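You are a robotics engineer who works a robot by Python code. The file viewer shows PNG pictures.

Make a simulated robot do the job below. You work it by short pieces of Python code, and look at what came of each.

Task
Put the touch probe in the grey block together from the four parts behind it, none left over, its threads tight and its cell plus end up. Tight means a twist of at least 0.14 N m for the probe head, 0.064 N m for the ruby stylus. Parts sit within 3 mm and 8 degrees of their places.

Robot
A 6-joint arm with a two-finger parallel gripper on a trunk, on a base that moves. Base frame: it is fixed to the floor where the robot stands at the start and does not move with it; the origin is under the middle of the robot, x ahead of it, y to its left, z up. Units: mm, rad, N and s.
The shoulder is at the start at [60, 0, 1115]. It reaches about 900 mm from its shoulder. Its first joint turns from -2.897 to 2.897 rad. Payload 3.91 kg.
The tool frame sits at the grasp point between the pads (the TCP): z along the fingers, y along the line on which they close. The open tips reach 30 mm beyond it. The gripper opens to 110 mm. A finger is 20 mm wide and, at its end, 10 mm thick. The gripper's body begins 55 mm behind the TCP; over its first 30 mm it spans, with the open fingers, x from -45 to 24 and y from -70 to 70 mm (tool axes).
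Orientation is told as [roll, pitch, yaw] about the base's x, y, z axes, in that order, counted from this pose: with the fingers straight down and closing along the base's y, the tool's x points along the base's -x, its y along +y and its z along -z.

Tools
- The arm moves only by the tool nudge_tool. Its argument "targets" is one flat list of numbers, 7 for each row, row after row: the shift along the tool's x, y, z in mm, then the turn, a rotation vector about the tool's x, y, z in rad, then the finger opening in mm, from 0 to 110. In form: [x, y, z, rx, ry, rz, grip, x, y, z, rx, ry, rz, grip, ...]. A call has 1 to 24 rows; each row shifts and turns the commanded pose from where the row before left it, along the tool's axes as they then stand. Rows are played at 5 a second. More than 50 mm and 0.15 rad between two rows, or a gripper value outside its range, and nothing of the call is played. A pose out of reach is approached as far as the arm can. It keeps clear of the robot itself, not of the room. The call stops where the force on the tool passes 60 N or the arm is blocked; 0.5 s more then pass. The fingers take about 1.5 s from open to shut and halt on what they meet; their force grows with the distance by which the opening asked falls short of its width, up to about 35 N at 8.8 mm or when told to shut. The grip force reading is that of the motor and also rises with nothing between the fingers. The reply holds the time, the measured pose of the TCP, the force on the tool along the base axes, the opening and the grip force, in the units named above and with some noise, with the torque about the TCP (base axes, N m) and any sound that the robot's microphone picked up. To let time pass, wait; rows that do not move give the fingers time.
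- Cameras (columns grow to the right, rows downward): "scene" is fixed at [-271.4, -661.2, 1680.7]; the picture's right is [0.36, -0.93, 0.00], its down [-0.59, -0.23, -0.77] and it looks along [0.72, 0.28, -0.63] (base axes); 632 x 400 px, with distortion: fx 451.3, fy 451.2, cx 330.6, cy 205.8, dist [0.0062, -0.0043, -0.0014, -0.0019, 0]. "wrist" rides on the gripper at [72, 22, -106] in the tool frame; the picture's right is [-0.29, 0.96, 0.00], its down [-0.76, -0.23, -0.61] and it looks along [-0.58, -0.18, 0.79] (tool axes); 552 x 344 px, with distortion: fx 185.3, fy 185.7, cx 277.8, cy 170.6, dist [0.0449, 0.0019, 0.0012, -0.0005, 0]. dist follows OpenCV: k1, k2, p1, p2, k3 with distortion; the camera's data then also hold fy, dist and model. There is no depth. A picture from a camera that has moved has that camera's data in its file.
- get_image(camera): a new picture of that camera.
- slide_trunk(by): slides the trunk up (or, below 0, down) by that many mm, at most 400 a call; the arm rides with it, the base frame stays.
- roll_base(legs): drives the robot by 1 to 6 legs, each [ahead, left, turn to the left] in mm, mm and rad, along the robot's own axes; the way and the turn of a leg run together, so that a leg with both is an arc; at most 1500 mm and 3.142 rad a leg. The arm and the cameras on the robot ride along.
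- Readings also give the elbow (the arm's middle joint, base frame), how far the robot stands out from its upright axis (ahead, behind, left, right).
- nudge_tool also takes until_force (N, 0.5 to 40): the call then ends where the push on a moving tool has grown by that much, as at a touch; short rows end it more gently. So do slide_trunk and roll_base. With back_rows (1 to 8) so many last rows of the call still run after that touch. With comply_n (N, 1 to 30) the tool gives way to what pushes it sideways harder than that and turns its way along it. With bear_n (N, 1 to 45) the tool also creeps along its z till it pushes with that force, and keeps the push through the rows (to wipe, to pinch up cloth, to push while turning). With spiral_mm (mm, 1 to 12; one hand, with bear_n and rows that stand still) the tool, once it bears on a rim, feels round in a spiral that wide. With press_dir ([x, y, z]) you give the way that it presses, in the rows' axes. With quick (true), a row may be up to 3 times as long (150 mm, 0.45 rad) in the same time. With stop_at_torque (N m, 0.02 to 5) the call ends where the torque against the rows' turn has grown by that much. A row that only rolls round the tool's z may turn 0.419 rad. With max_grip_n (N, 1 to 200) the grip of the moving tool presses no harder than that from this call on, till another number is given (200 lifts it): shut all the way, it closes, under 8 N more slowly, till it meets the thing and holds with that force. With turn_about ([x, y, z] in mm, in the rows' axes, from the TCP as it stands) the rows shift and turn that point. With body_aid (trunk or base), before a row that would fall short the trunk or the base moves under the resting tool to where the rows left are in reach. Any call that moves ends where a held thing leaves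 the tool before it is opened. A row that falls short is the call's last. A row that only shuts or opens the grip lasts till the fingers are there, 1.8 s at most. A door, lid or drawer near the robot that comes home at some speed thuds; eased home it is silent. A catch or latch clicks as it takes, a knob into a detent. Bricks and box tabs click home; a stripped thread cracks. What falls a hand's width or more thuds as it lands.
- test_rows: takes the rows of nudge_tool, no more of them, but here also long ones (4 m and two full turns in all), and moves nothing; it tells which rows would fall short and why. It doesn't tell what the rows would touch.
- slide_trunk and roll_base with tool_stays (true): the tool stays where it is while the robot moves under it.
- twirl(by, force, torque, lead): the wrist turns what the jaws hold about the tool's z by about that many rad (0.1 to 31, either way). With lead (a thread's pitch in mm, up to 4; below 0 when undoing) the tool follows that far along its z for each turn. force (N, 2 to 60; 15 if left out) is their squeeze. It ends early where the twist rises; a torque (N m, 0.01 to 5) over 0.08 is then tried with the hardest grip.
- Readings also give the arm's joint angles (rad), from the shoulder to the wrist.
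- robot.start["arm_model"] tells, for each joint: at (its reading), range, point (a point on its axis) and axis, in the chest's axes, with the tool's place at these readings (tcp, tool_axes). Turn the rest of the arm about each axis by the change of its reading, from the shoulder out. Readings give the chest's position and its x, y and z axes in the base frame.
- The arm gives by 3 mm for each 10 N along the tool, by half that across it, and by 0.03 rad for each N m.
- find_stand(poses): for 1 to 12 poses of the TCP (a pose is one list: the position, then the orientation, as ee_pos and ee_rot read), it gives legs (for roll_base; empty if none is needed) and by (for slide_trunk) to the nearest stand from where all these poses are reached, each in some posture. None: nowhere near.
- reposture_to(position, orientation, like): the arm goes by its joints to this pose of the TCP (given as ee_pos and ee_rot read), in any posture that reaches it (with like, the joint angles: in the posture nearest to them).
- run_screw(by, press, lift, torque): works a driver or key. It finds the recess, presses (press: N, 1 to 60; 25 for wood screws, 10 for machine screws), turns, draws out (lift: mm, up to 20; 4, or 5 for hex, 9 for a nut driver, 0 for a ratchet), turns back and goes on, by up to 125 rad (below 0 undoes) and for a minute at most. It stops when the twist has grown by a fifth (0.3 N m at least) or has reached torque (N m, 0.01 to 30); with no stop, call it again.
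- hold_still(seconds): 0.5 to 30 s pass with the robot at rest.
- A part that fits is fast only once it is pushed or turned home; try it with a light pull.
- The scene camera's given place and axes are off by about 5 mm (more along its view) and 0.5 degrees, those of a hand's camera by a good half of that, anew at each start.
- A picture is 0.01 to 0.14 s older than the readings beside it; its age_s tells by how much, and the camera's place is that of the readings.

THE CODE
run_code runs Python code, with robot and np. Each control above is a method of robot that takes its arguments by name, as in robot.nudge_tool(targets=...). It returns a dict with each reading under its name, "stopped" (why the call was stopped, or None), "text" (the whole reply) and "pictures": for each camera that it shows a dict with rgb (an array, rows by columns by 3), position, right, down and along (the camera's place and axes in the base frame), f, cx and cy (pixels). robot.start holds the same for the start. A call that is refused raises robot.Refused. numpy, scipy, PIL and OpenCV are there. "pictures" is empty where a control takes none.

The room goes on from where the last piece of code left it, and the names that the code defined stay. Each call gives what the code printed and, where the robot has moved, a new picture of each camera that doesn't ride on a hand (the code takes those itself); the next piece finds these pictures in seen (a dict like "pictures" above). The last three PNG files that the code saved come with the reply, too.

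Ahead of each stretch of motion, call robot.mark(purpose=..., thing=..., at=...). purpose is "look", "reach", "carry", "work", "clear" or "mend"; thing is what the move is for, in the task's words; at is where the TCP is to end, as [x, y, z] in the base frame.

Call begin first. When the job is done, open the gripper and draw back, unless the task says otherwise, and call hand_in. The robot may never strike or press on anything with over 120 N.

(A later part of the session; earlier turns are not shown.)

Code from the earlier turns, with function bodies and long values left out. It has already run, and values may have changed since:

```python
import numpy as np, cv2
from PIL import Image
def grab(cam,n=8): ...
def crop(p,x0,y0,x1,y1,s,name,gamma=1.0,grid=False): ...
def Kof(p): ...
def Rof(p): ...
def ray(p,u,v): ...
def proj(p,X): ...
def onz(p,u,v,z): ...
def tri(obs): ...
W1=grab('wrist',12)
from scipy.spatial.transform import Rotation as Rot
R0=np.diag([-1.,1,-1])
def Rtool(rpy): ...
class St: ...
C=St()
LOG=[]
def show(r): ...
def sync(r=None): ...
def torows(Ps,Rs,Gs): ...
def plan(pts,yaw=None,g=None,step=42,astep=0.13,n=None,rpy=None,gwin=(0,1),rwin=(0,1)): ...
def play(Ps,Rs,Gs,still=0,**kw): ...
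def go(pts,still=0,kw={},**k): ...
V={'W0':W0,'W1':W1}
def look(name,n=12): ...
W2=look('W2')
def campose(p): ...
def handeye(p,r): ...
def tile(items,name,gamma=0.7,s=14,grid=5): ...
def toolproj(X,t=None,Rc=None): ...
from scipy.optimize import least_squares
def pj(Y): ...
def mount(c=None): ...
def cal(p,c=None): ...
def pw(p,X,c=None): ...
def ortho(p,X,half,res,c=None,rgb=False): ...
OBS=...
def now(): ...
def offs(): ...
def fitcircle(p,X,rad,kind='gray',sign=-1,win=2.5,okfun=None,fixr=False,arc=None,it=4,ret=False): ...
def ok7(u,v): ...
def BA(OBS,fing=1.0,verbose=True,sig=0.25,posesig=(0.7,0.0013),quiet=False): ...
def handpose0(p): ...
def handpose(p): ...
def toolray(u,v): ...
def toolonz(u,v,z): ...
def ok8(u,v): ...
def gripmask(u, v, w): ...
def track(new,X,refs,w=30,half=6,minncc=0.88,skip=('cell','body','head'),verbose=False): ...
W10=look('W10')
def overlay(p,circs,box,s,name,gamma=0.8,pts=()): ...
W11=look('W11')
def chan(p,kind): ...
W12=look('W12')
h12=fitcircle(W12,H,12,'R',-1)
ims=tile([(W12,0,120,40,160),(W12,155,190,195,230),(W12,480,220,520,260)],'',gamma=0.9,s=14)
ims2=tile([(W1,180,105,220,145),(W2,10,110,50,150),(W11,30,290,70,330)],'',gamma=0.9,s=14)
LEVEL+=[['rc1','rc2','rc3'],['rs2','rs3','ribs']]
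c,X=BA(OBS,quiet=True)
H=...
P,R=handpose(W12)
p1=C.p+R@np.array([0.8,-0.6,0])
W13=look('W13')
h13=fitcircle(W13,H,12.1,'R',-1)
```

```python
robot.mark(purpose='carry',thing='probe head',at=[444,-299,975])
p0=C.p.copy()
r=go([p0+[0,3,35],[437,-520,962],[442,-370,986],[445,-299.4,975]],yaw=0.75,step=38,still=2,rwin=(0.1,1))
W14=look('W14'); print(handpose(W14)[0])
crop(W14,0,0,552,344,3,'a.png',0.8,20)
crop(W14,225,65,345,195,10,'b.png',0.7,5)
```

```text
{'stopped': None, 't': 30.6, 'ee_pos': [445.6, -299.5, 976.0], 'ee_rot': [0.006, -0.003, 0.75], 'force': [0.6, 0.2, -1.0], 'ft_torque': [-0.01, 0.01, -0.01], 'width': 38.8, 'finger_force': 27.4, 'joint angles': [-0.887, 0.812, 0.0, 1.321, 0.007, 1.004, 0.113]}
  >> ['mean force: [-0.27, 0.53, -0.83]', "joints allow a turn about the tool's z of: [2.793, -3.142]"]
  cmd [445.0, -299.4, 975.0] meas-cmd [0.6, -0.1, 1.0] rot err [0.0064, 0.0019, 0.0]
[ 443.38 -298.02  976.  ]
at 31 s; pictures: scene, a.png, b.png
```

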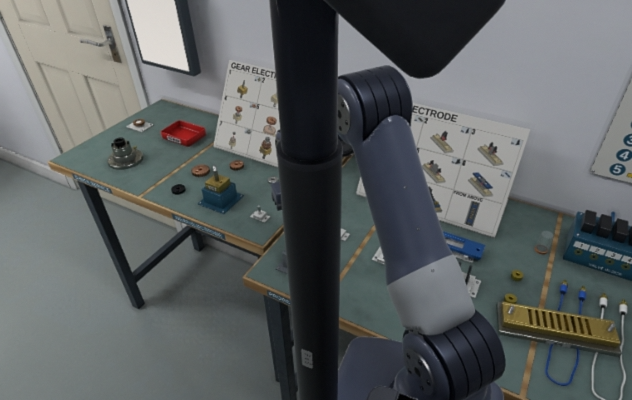

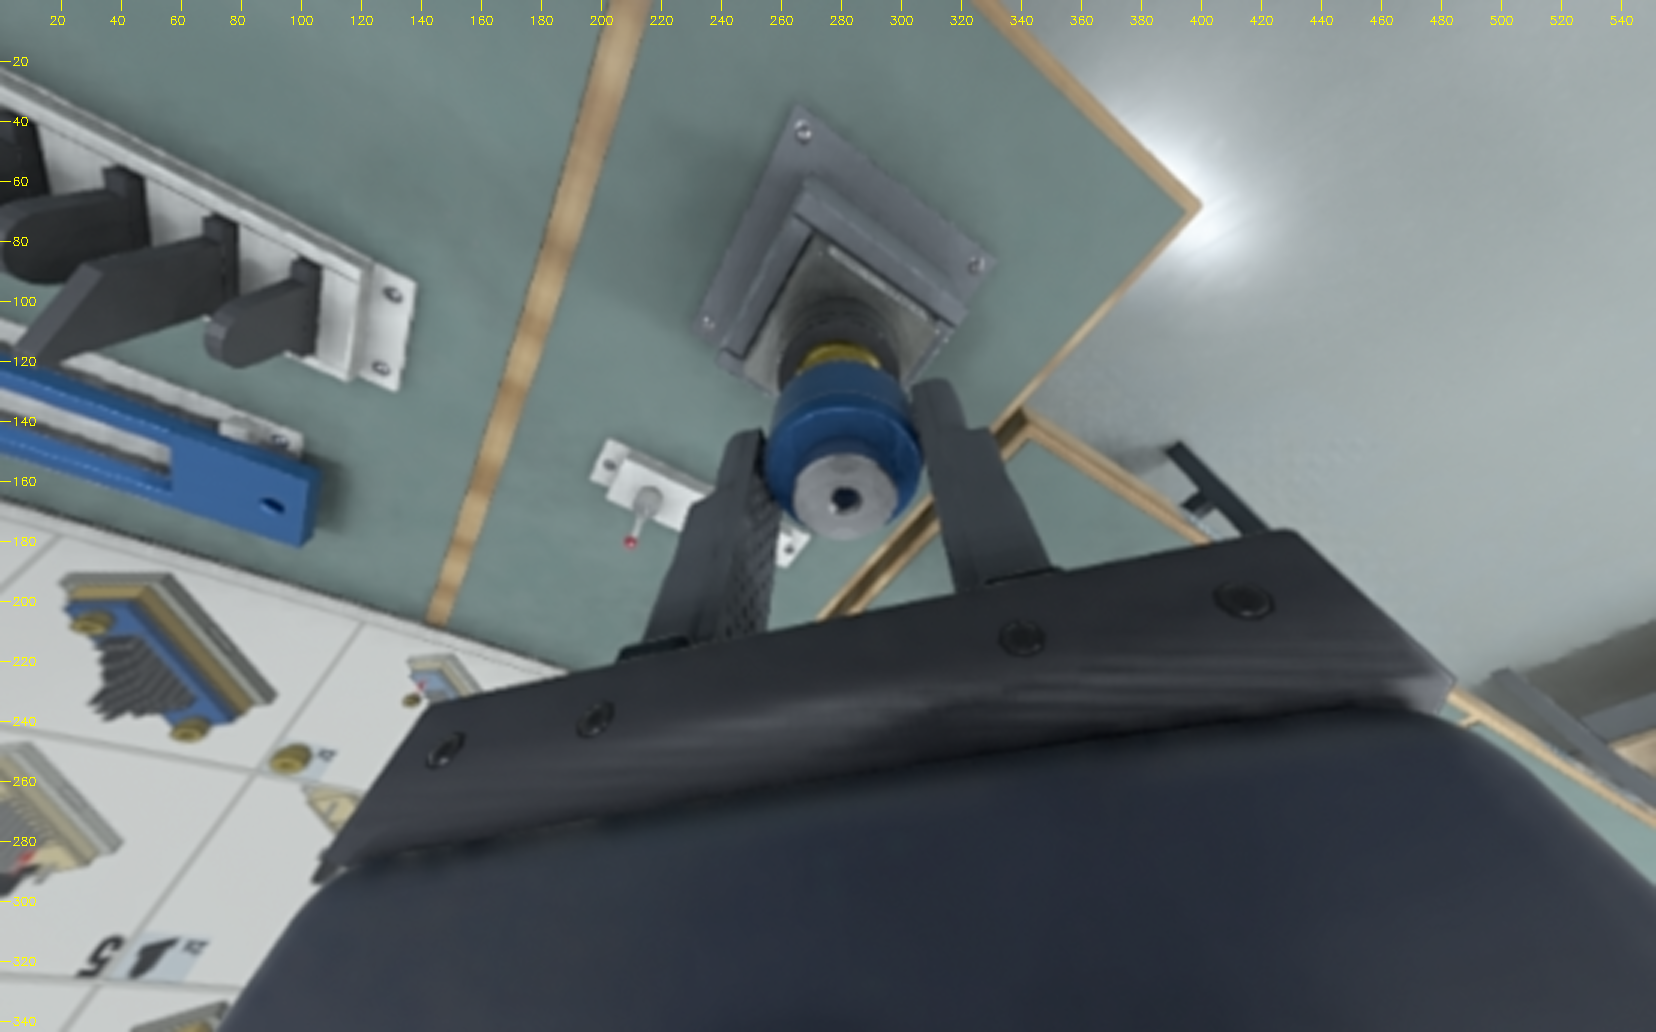

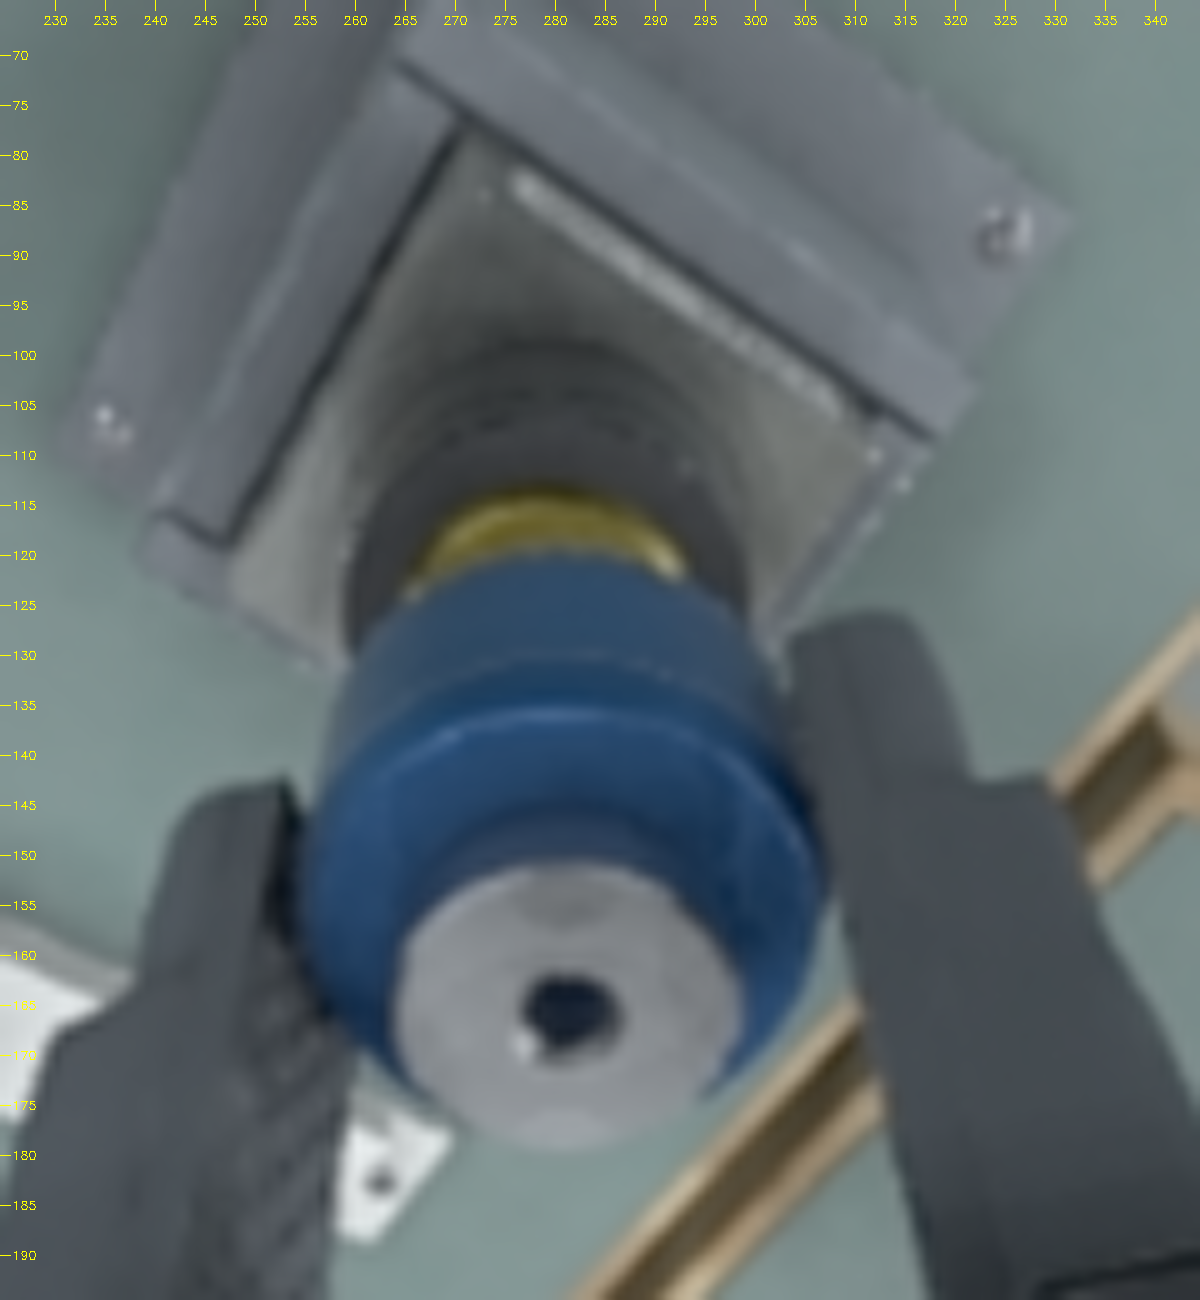

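```python
track('W14',X,['W7','W8','W10','W2','W3'],39,verbose=True,skip=('cell','body','head','pin','ruby'))
OBS['ruby']['W14']=(209.7,180.3)
b14=fitcircle(W14,onz(cal(W14),279.2,128.6,915.9),14.4,'yellow',-1,arc=[(-55,55)],fixr=True)
c,X=BA(OBS,quiet=True); CAL=c.copy()
P,R=handpose(W14); B=X['body']; print(P,'body',B,'in tool',R.T@(B-P),'tilt',Rot.from_matrix(R@R0).as_euler('xyz')*1e3)
print('from arc',toolonz(*b14[2],(R.T@(B-P))[2]))
```

```text
s1 W7 [ 1.14 -0.41] 0.95
A W7 [ 0.39 -0.34] 0.98
D W7 [0.74 0.04] 0.96
E W7 [ 0.59 -0.58] 1.00
F W7 [ 0.58 -0.34] 0.99
h1 W7 [ 1.07 -0.1 ] 0.98
ribs W7 [ 0.59 -0.23] 0.96
bs1 W7 [ 1.08 -0.35] 0.79
bs2 W7 [-0.76 -0.56] 0.50
k1 W7 [-0.23 -0.81] 0.75
k4 W7 [ 0.45 -0.95] 0.91
k5 W7 [ 1.08 -0.6 ] 0.91
rs2 W7 [ 1.07 -0.3 ] 0.93
rc1 W7 [ 0.71 -0.4 ] 0.99
rc2 W7 [ 1.04 -0.33] 0.99
W14 tracked 12
circle [ 443.04 -298.84  915.9 ] r 14.40 n 28 rms 0.17 uv [279.43 128.82]
t [ 0.44 -1.98  2.56] +- [0.5  0.25 0.9 ] rot mrad [ 2.93  5.21 -1.68] +- [1.25 1.92 1.32] finger [ 9.57  0.9  29.94] cost 72.6
  rms px 0.1680589151253022
   ('p4', 'W8') [0.06 0.7 ]
   ('rc2', 'W11') [-0.04 -0.88]
   ('fing', 109.9, 1, -1) [-0.14 -0.64]
[ 444.23 -298.42  976.17] body [ 444.05 -299.31  916.02] in tool [ 0.88 -0.93 60.15] tilt [  6.72  -2.16 752.77]
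from arc [ 0.95 -0.82 60.15]
at 31 s; pictures: none, as the robot has not moved
```

```python
robot.mark(purpose='carry',thing='probe head',at=[444,-299,949])
p0=C.p.copy(); l=np.array([0.0,-0.6,0]); dz=np.array([0,0,-1.])
Rt=Rot.from_rotvec([-0.004,-0.002,0]).as_matrix()@C.R
zs=[3,8,13,17.5,21,23,24.5,26,27.5,29,30.5,32,33.5]
Ps=[p0+l*min(1,(i+1)/2)+dz*z for i,z in enumerate(zs)]
r=play(Ps,[Rt]*len(Ps),[0]*len(Ps),until_force=4)
print(r['text'])
W15=look('W15'); print(handpose(W15)[0])
crop(W15,225,65,345,195,10,'b.png',0.7,5)
```

```text
{'stopped': "stopped in row 8: the force on the tool changed by as much as was asked; the commanded pose now lies on the row's line, as far along as the tool got", 't': 32.8, 'ee_pos': [444.5, -302.2, 952.6], 'ee_rot': [-0.002, 0.004, 0.749], 'force': [0.5, 0.4, -0.1], 'ft_torque': [0.0, -0.04, 0.03], 'width': 38.8, 'finger_force': 27.4, 'joint angles': [-0.888, 0.852, 0.0, 1.335, -0.002, 0.956, 0.12]}
  >> ["joints allow a turn about the tool's z of: [2.793, -3.142]", "stopped in row 8: the force on the tool changed by as much as was asked; the commanded pose now lies on the row's line, as far along as the tool got"]
  cmd [445.0, -300.0, 941.5] meas-cmd [-0.5, -2.2, 11.1] rot err [-0.0002, 0.0036, -0.001]
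t: 32.8
ee_pos: [444.5, -302.2, 952.6]
ee_rot: [-0.002, 0.004, 0.749]
force: [0.5, 0.4, -0.1]
ft_torque: [0.0, -0.04, 0.03]
width: 38.8
finger_force: 27.4
joint angles: [-0.888, 0.852, 0.0, 1.335, -0.002, 0.956, 0.12]
elbow: [277.6, -498.6, 1377.9]
joints allow a turn about the tool's z of: [2.793, -3.142]
trunk travel left (down, up): [-555.0, 35.0]
robot x, y, heading: [55.1, -692.3, -0.02]
stands out: [440.0, 296.0, 456.0, 296.0]
chest position: [55.2, -689.6, 1114.5]
chest axes: [[0.9998, -0.0179, -0.0005], [0.0179, 0.9998, -0.0014], [0.0006, 0.0014, 1.0]]
stopped in row 8: the force on the tool changed by as much as was asked; the commanded pose now lies on the row's line, as far along as the tool got
[ 443.87 -300.1   953.05]
at 33 s; pictures: scene, b.png
```

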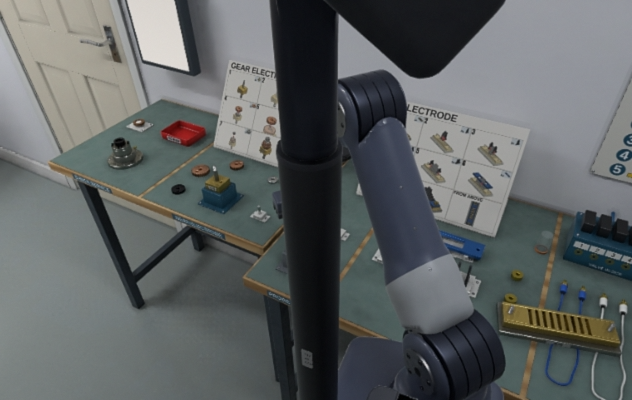

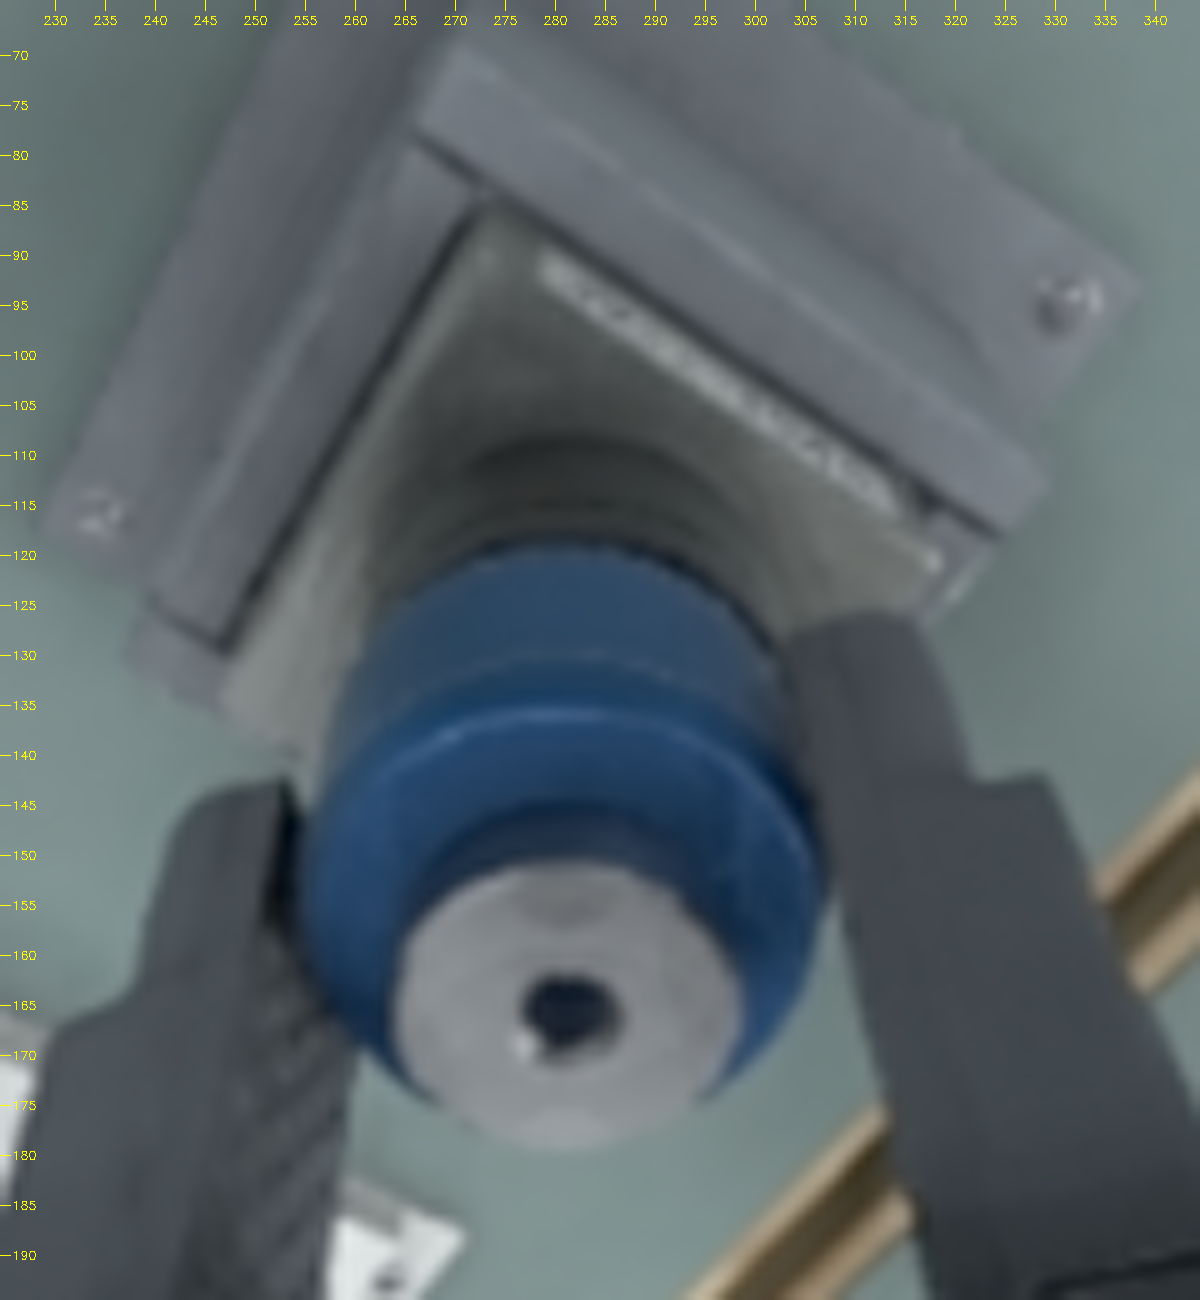

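```python
track('W15',X,['W14'],39,verbose=True,skip=('cell','body','head','pin'))
c,X=BA(OBS,quiet=True); CAL=c.copy()
P,R=handpose(W15); B=X['body']; print(P,'body',B,'in tool',R.T@(B-P),'tilt',Rot.from_matrix(R@R0).as_euler('xyz')*1e3)
# body shoulder height from the earlier view
for z in (906,908,910,912):
    fitcircle(W10,[B[0],B[1],z],19.5,'gray',1,arc=[(70,150),(-150,-70)],win=2)
a=overlay(W10,[(B,14.4),([B[0],B[1],910],19.5)],(250,95,315,160),16,'a.png',0.6)
```

```text
s1 W14 [0.38 0.52] 0.97
A W14 [-0.37  0.3 ] 0.98
D W14 [-0.06  0.69] 0.99
E W14 [-0.14  0.2 ] 1.00
F W14 [-0.17  0.5 ] 0.99
h1 W14 [-0.13  0.77] 0.99
ribs W14 [-0.49  0.59] 0.97
k4 W14 [0.03 0.65] 0.98
rs2 W14 [-0.14  0.53] 0.98
rc1 W14 [-0.12  0.69] 0.99
rc2 W14 [-0.25  0.49] 0.99
W15 tracked 11
t [ 0.45 -2.    2.53] +- [0.5  0.25 0.89] rot mrad [ 2.77  5.16 -1.62] +- [1.23 1.9  1.32] finger [ 9.57  0.91 29.95] cost 76.6
  rms px 0.1677210237027941
   ('p4', 'W8') [0.06 0.7 ]
   ('h1', 'W2') [0.29 0.53]
   ('rc2', 'W11') [-0.06 -0.89]
   ('fing', 109.9, 1, -1) [-0.14 -0.65]
[ 443.6  -300.25  952.56] body [ 444.07 -299.28  916.1 ] in tool [-1.12  0.46 36.46] tilt [ -2.2    3.03 751.89]
circle [ 446.31 -299.41  906.  ] r 20.35 n 42 rms 0.13 uv [279.03 131.75]
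circle [ 445.37 -299.47  908.  ] r 20.11 n 42 rms 0.13 uv [279.03 131.75]
circle [ 444.42 -299.52  910.  ] r 19.87 n 42 rms 0.13 uv [279.03 131.74]
circle [ 443.49 -299.58  912.  ] r 19.62 n 42 rms 0.13 uv [279.03 131.75]
at 33 s; pictures: a.png
```

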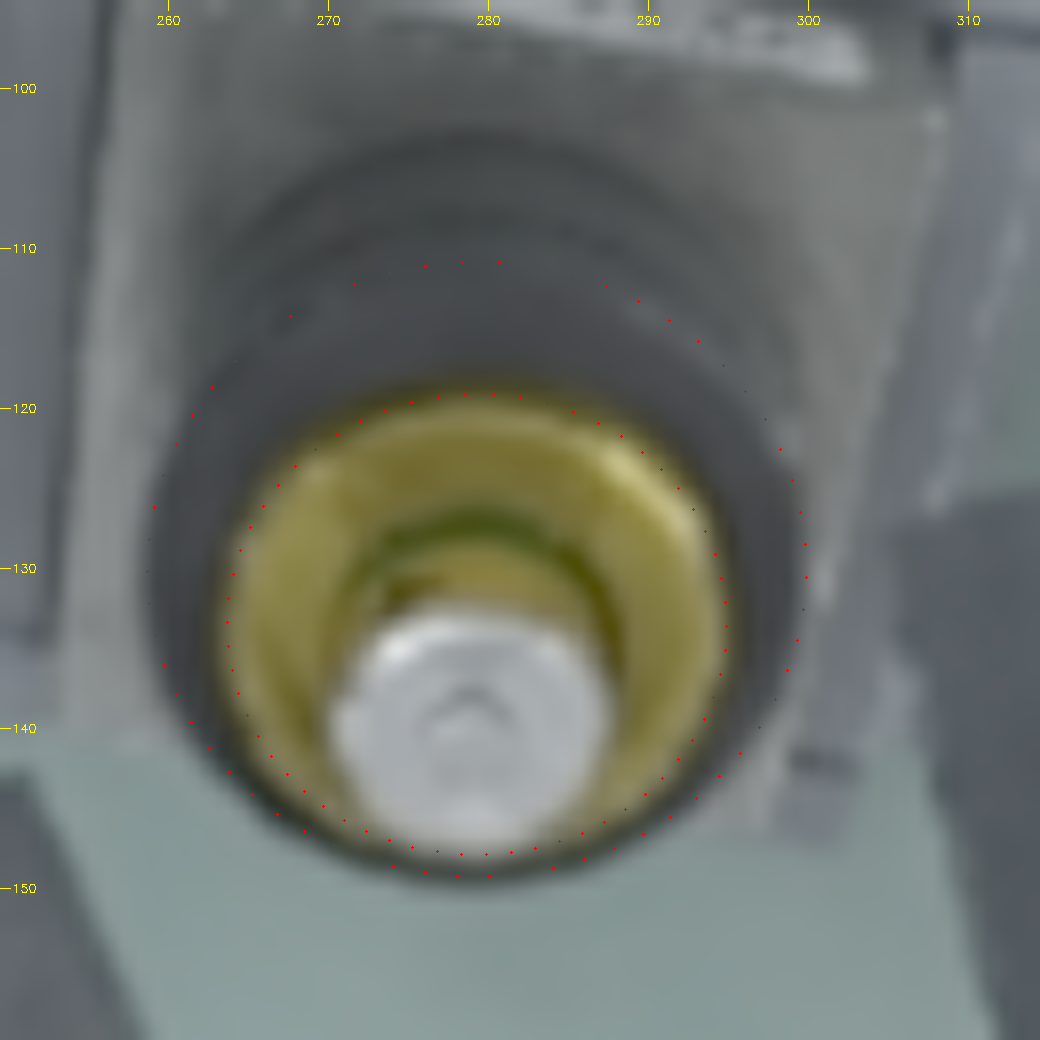

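```python
robot.mark(purpose='work',thing='probe head',at=[444,-299,947])
def raw(rows,**kw):
    r=robot.nudge_tool(targets=[float(x) for x in np.ravel(rows)],**kw); C.last=r; LOG.append(r); show(r); return r
r=raw([[-1.3,0.45,0,0,0,0,0]]+[[0,0,0,0,0,0,0]]*4,bear_n=5)
W16=look('W16'); print(handpose(W16)[0])
track('W16',X,['W15','W14'],39,skip=('cell','body','head','pin'))
def locate(name,verbose=True):
    p=V[name]; P0,R0_=handpose0(p); ns=[n for n in OBS if name in OBS[n] and n in X]; Xs=np.array([X[n] for n in ns]); UV=np.array([OBS[n][name] for n in ns]); t,Rc=mount()
    def f(x):
        R=Rot.from_rotvec(x[3:]).as_matrix()@R0_
        return np.r_[((pj(((Xs-P0-x[:3])@R-t)@Rc)-UV)/0.2).ravel(),x[:3]/0.8,x[3:]/0.0014]
    s=least_squares(f,np.zeros(6),loss='soft_l1',x_scale=[1,1,1,.002,.002,.002]); P=P0+s.x[:3]; R=Rot.from_rotvec(s.x[3:]).as_matrix()@R0_; p['hp']=(P,R)
    if verbose: print(name,'n',len(ns),'P',P,'rpy',Rot.from_matrix(R@R0).as_euler('xyz')*1e3,'body in tool',R.T@(X['body']-P))
    return P,R
locate('W16')
crop(W16,225,65,345,195,10,'b.png',0.7,5)
```

```text
{'stopped': None, 't': 34.0, 'ee_pos': [445.1, -299.9, 950.3], 'ee_rot': [0.001, 0.005, 0.752], 'force': [-1.8, -3.7, 7.7], 'ft_torque': [-0.03, 0.13, 0.0], 'width': 38.8, 'finger_force': 27.3, 'joint angles': [-0.888, 0.864, 0.0, 1.325, 0.0, 0.958, 0.119]}
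  >> ['mean force: [-0.19, -1.6, 1.92]', "joints allow a turn about the tool's z of: [2.793, -3.142]"]
[ 443.57 -299.71  949.12]
W16 tracked 11
W16 n 11 P [ 444.31 -298.92  949.66] rpy [ -0.38   5.87 752.2 ] body in tool [ 0.23 -0.09 33.56]
at 34 s; pictures: scene, b.png
```

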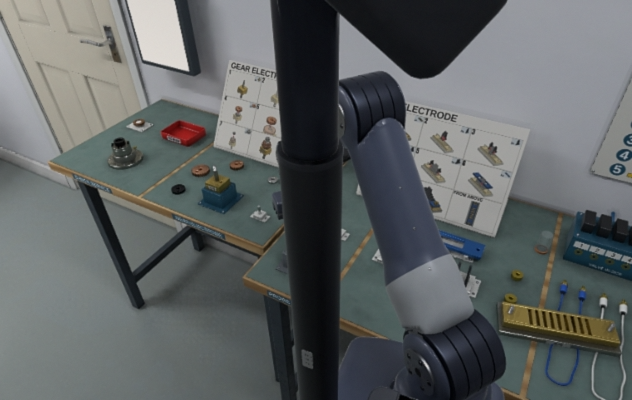

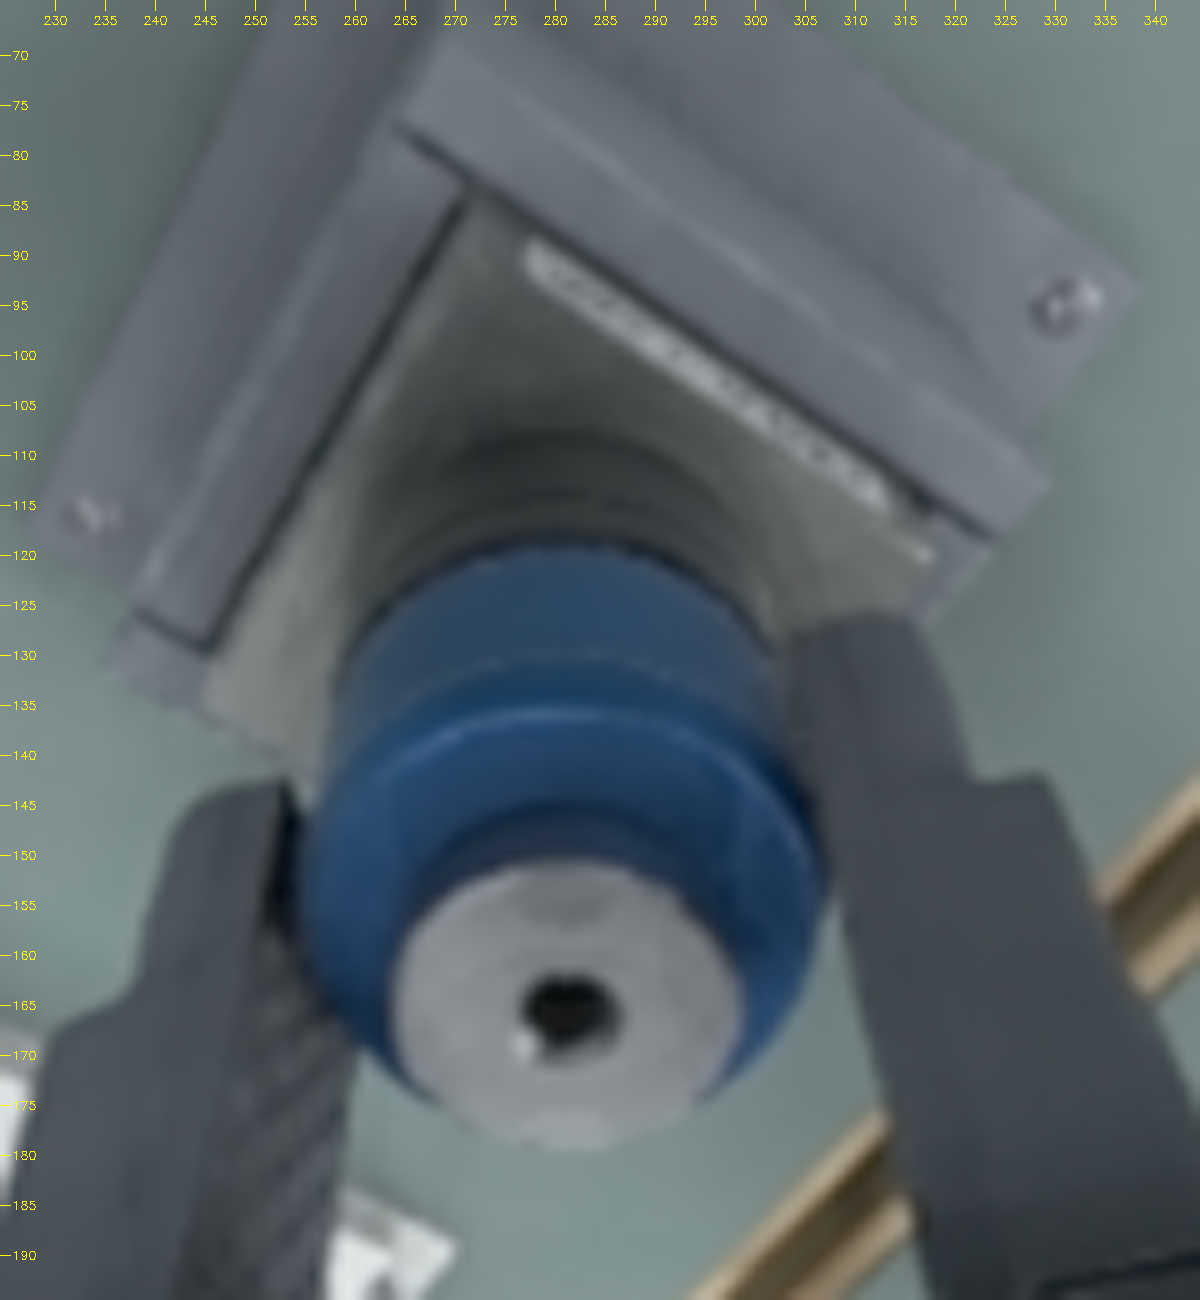

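```python
r=raw([[0.5,-0.2,0,0,0,0.15,0],[0,0,0,0,0,0.3,0]]+[[0,0,0,0,0,0.38,0]]*5+[[0,0,0,0,0,0.2,0]],bear_n=4,stop_at_torque=0.15)
W17=look('W17'); print(handpose(W17)[0])
crop(W17,0,0,552,344,3,'a.png',0.8,20)
crop(W17,225,65,345,195,10,'b.png',0.7,5)
```

```text
{'stopped': None, 't': 36.0, 'ee_pos': [444.6, -300.3, 949.8], 'ee_rot': [-0.001, -0.002, -1.798], 'force': [-0.6, -1.0, 1.9], 'ft_torque': [0.12, 0.01, 0.01], 'width': 38.8, 'finger_force': 27.4, 'joint angles': [-0.888, 0.859, 0.0, 1.335, 0.0, 0.948, 2.669]}
  >> ["joints allow a turn about the tool's z of: [0.349, -5.585]"]
[ 444.73 -298.44  949.55]
at 36 s; pictures: scene, a.png, b.png
```

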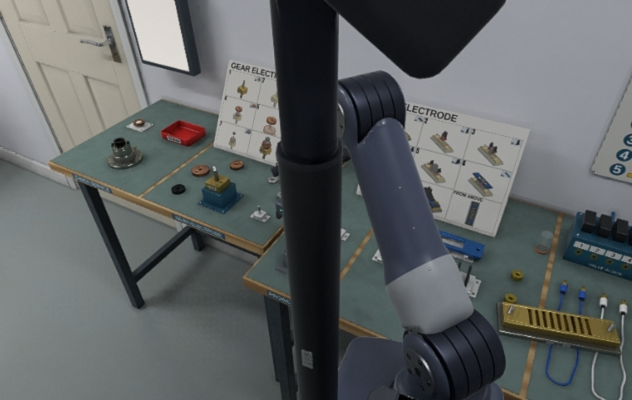

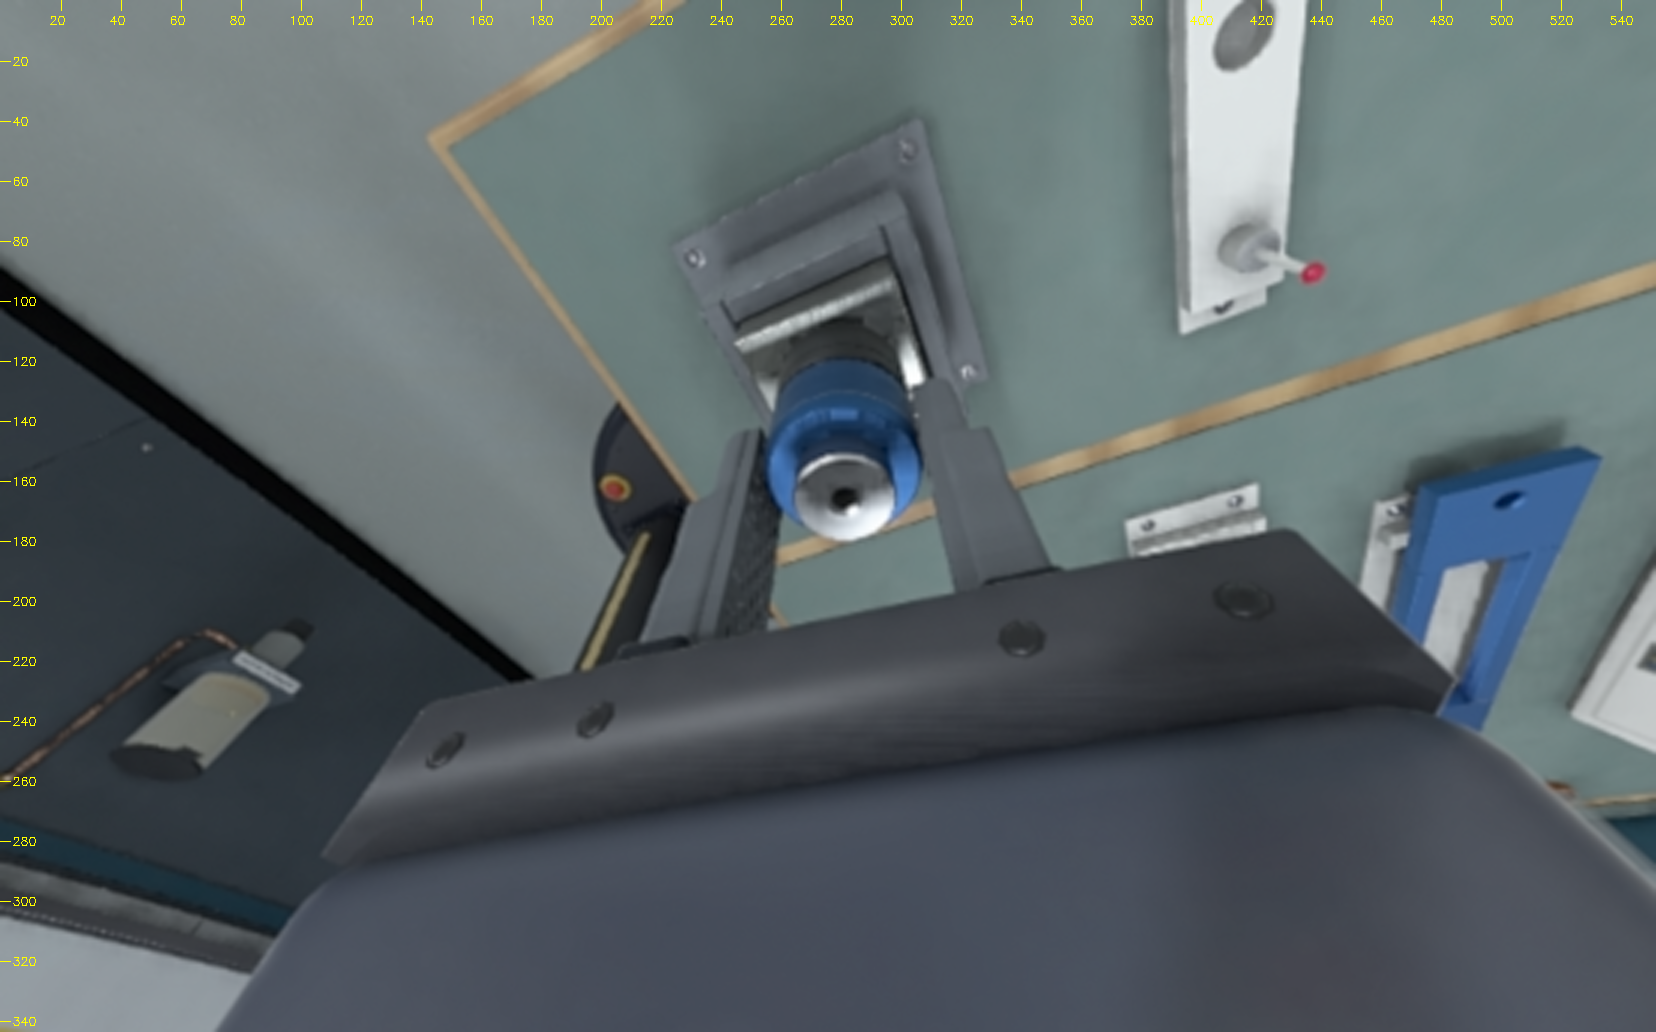

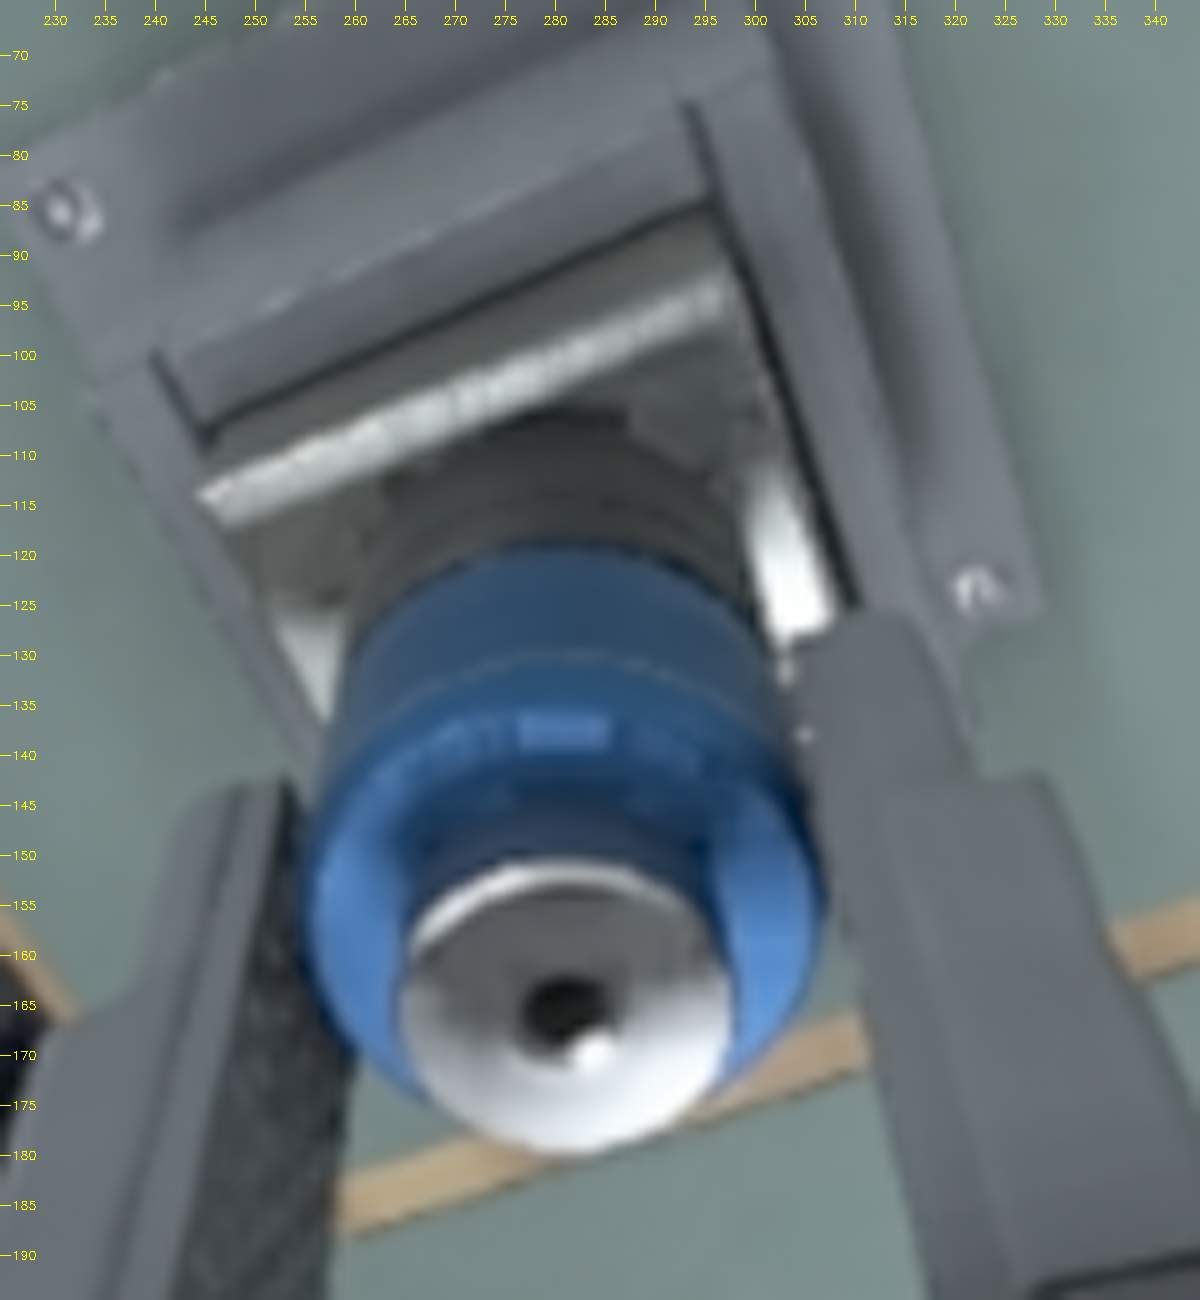

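```python
track('W17',X,['W3','W4','W14','W7','W2','W16'],39,verbose=True,skip=('cell','body','head','pin','ruby','k4','k5','k1'))
crop(W17,385,60,455,120,14,'a.png',1.0,5)
print(pw(W17,X['ruby']),pw(W17,X['bs2']),pw(W17,X['k5']))
```

```text
s1 W3 [ 1.4  -0.85] 0.76
A W3 [ 0.18 -2.49] 0.88
D W3 [ 0.68 -0.73] 0.85
E W3 [ 1.3  -1.33] 0.98
F W3 [ 1.55 -1.3 ] 0.98
h1 W2 [ 0.31 -0.26] 0.73
ribs W3 [ 0.52 -0.97] 0.86
rc2 W2 [ 0.75 -0.65] 0.99
W17 tracked 4
[[434.93  92.67]] [[321.71 126.34]] [[239.5  101.04]]
at 36 s; pictures: a.png
```

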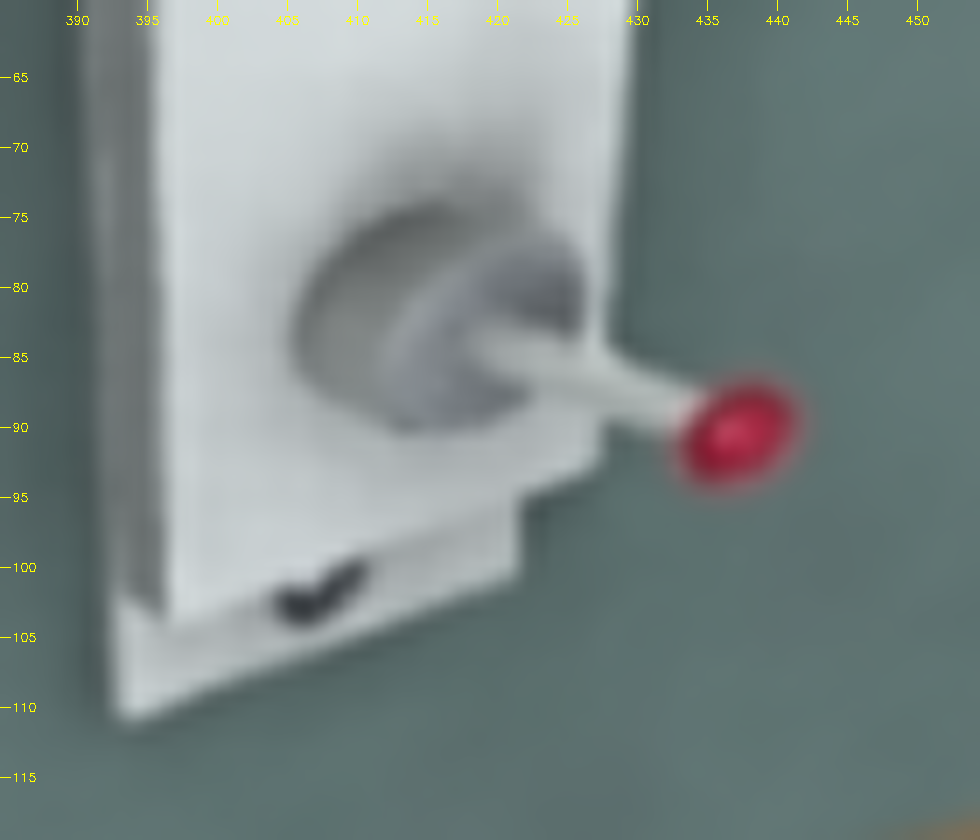

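```python
OBS['A']['W17']=(396.3,104.3); OBS['D']['W17']=(427.5,92.7); OBS['ruby']['W17']=(437.0,90.6); OBS['k5']['W17']=(239.8,99.6); OBS['bs2']['W17']=(322.3,124.0)
OBS['bs3']={'W17':(231.3,85.6),'W7':(319.2,69.8),'W14':(325,88.3),'W15':(331,95)}
OBS['rs2']['W17']=(382.3,174.5)
c,X=BA(OBS,quiet=True); CAL=c.copy()
for n in ['W16','W17']:
    P,R=handpose(V[n]); B=X['body']; print(P,'body',B,'in tool',R.T@(B-P),'tilt',Rot.from_matrix(R@R0).as_euler('xyz')*1e3)
print(X['ruby'],X['A'])
r=robot.twirl(by=20,force=20,torque=0.2,lead=1.5); C.last=r; LOG.append(r); print(r['text'])
W18=look('W18'); print(handpose(W18)[0])
crop(W18,0,0,552,344,3,'a.png',0.8,20)
crop(W18,225,65,345,195,10,'b.png',0.7,5)
```

```text
t [ 0.12 -2.03  3.26] +- [0.41 0.22 0.8 ] rot mrad [ 3.08  4.75 -1.63] +- [1.04 1.46 1.29] finger [ 9.52  0.72 29.94] cost 89.3
  rms px 0.17047097462803512
   ('p1', 'W2') [-0.03  0.6 ]
   ('p4', 'W8') [0.06 0.71]
   ('h1', 'W2') [0.31 0.52]
   ('rc2', 'W11') [-0.04 -0.92]
   ('fing', 109.9, 1, -1) [-0.07 -0.67]
   ('fing', 30.5, 1, 1) [-0.63  0.14]
[ 444.27 -299.15  949.55] body [ 444.47 -299.17  915.26] in tool [-0.32 -0.13 34.29] tilt [ -0.38   5.52 752.56]
[ 443.98 -299.01  949.55] body [ 444.47 -299.17  915.26] in tool [ 0.01  0.46 34.29] tilt [    1.27    -1.56 -1795.81]
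[ 579.95 -345.22  870.17] [ 562.85 -363.51  830.53]
t: 94.2
ee_pos: [445.3, -299.5, 946.3]
ee_rot: [-0.011, 0.002, -1.799]
force: [-0.2, 1.0, 0.5]
mean force: [-0.18, -0.07, -0.43]
ft_torque: [-0.02, 0.03, 0.04]
width: 59.3
finger_force: 0.0
joint angles: [-0.883, 0.866, 0.0, 1.332, 0.012, 0.946, 2.658]
elbow: [280.5, -495.6, 1374.0]
trunk travel left (down, up): [-555.0, 35.0]
robot x, y, heading: [55.1, -692.3, -0.02]
stands out: [445.0, 296.0, 490.0, 296.0]
chest position: [54.4, -690.1, 1114.8]
chest axes: [[0.9998, -0.0179, -0.0005], [0.0179, 0.9998, -0.0014], [0.0006, 0.0014, 1.0]]
fingers rolled: 15.708
strokes: 6
[ 445.64 -299.31  947.08]
at 94 s; pictures: scene, a.png, b.png
```

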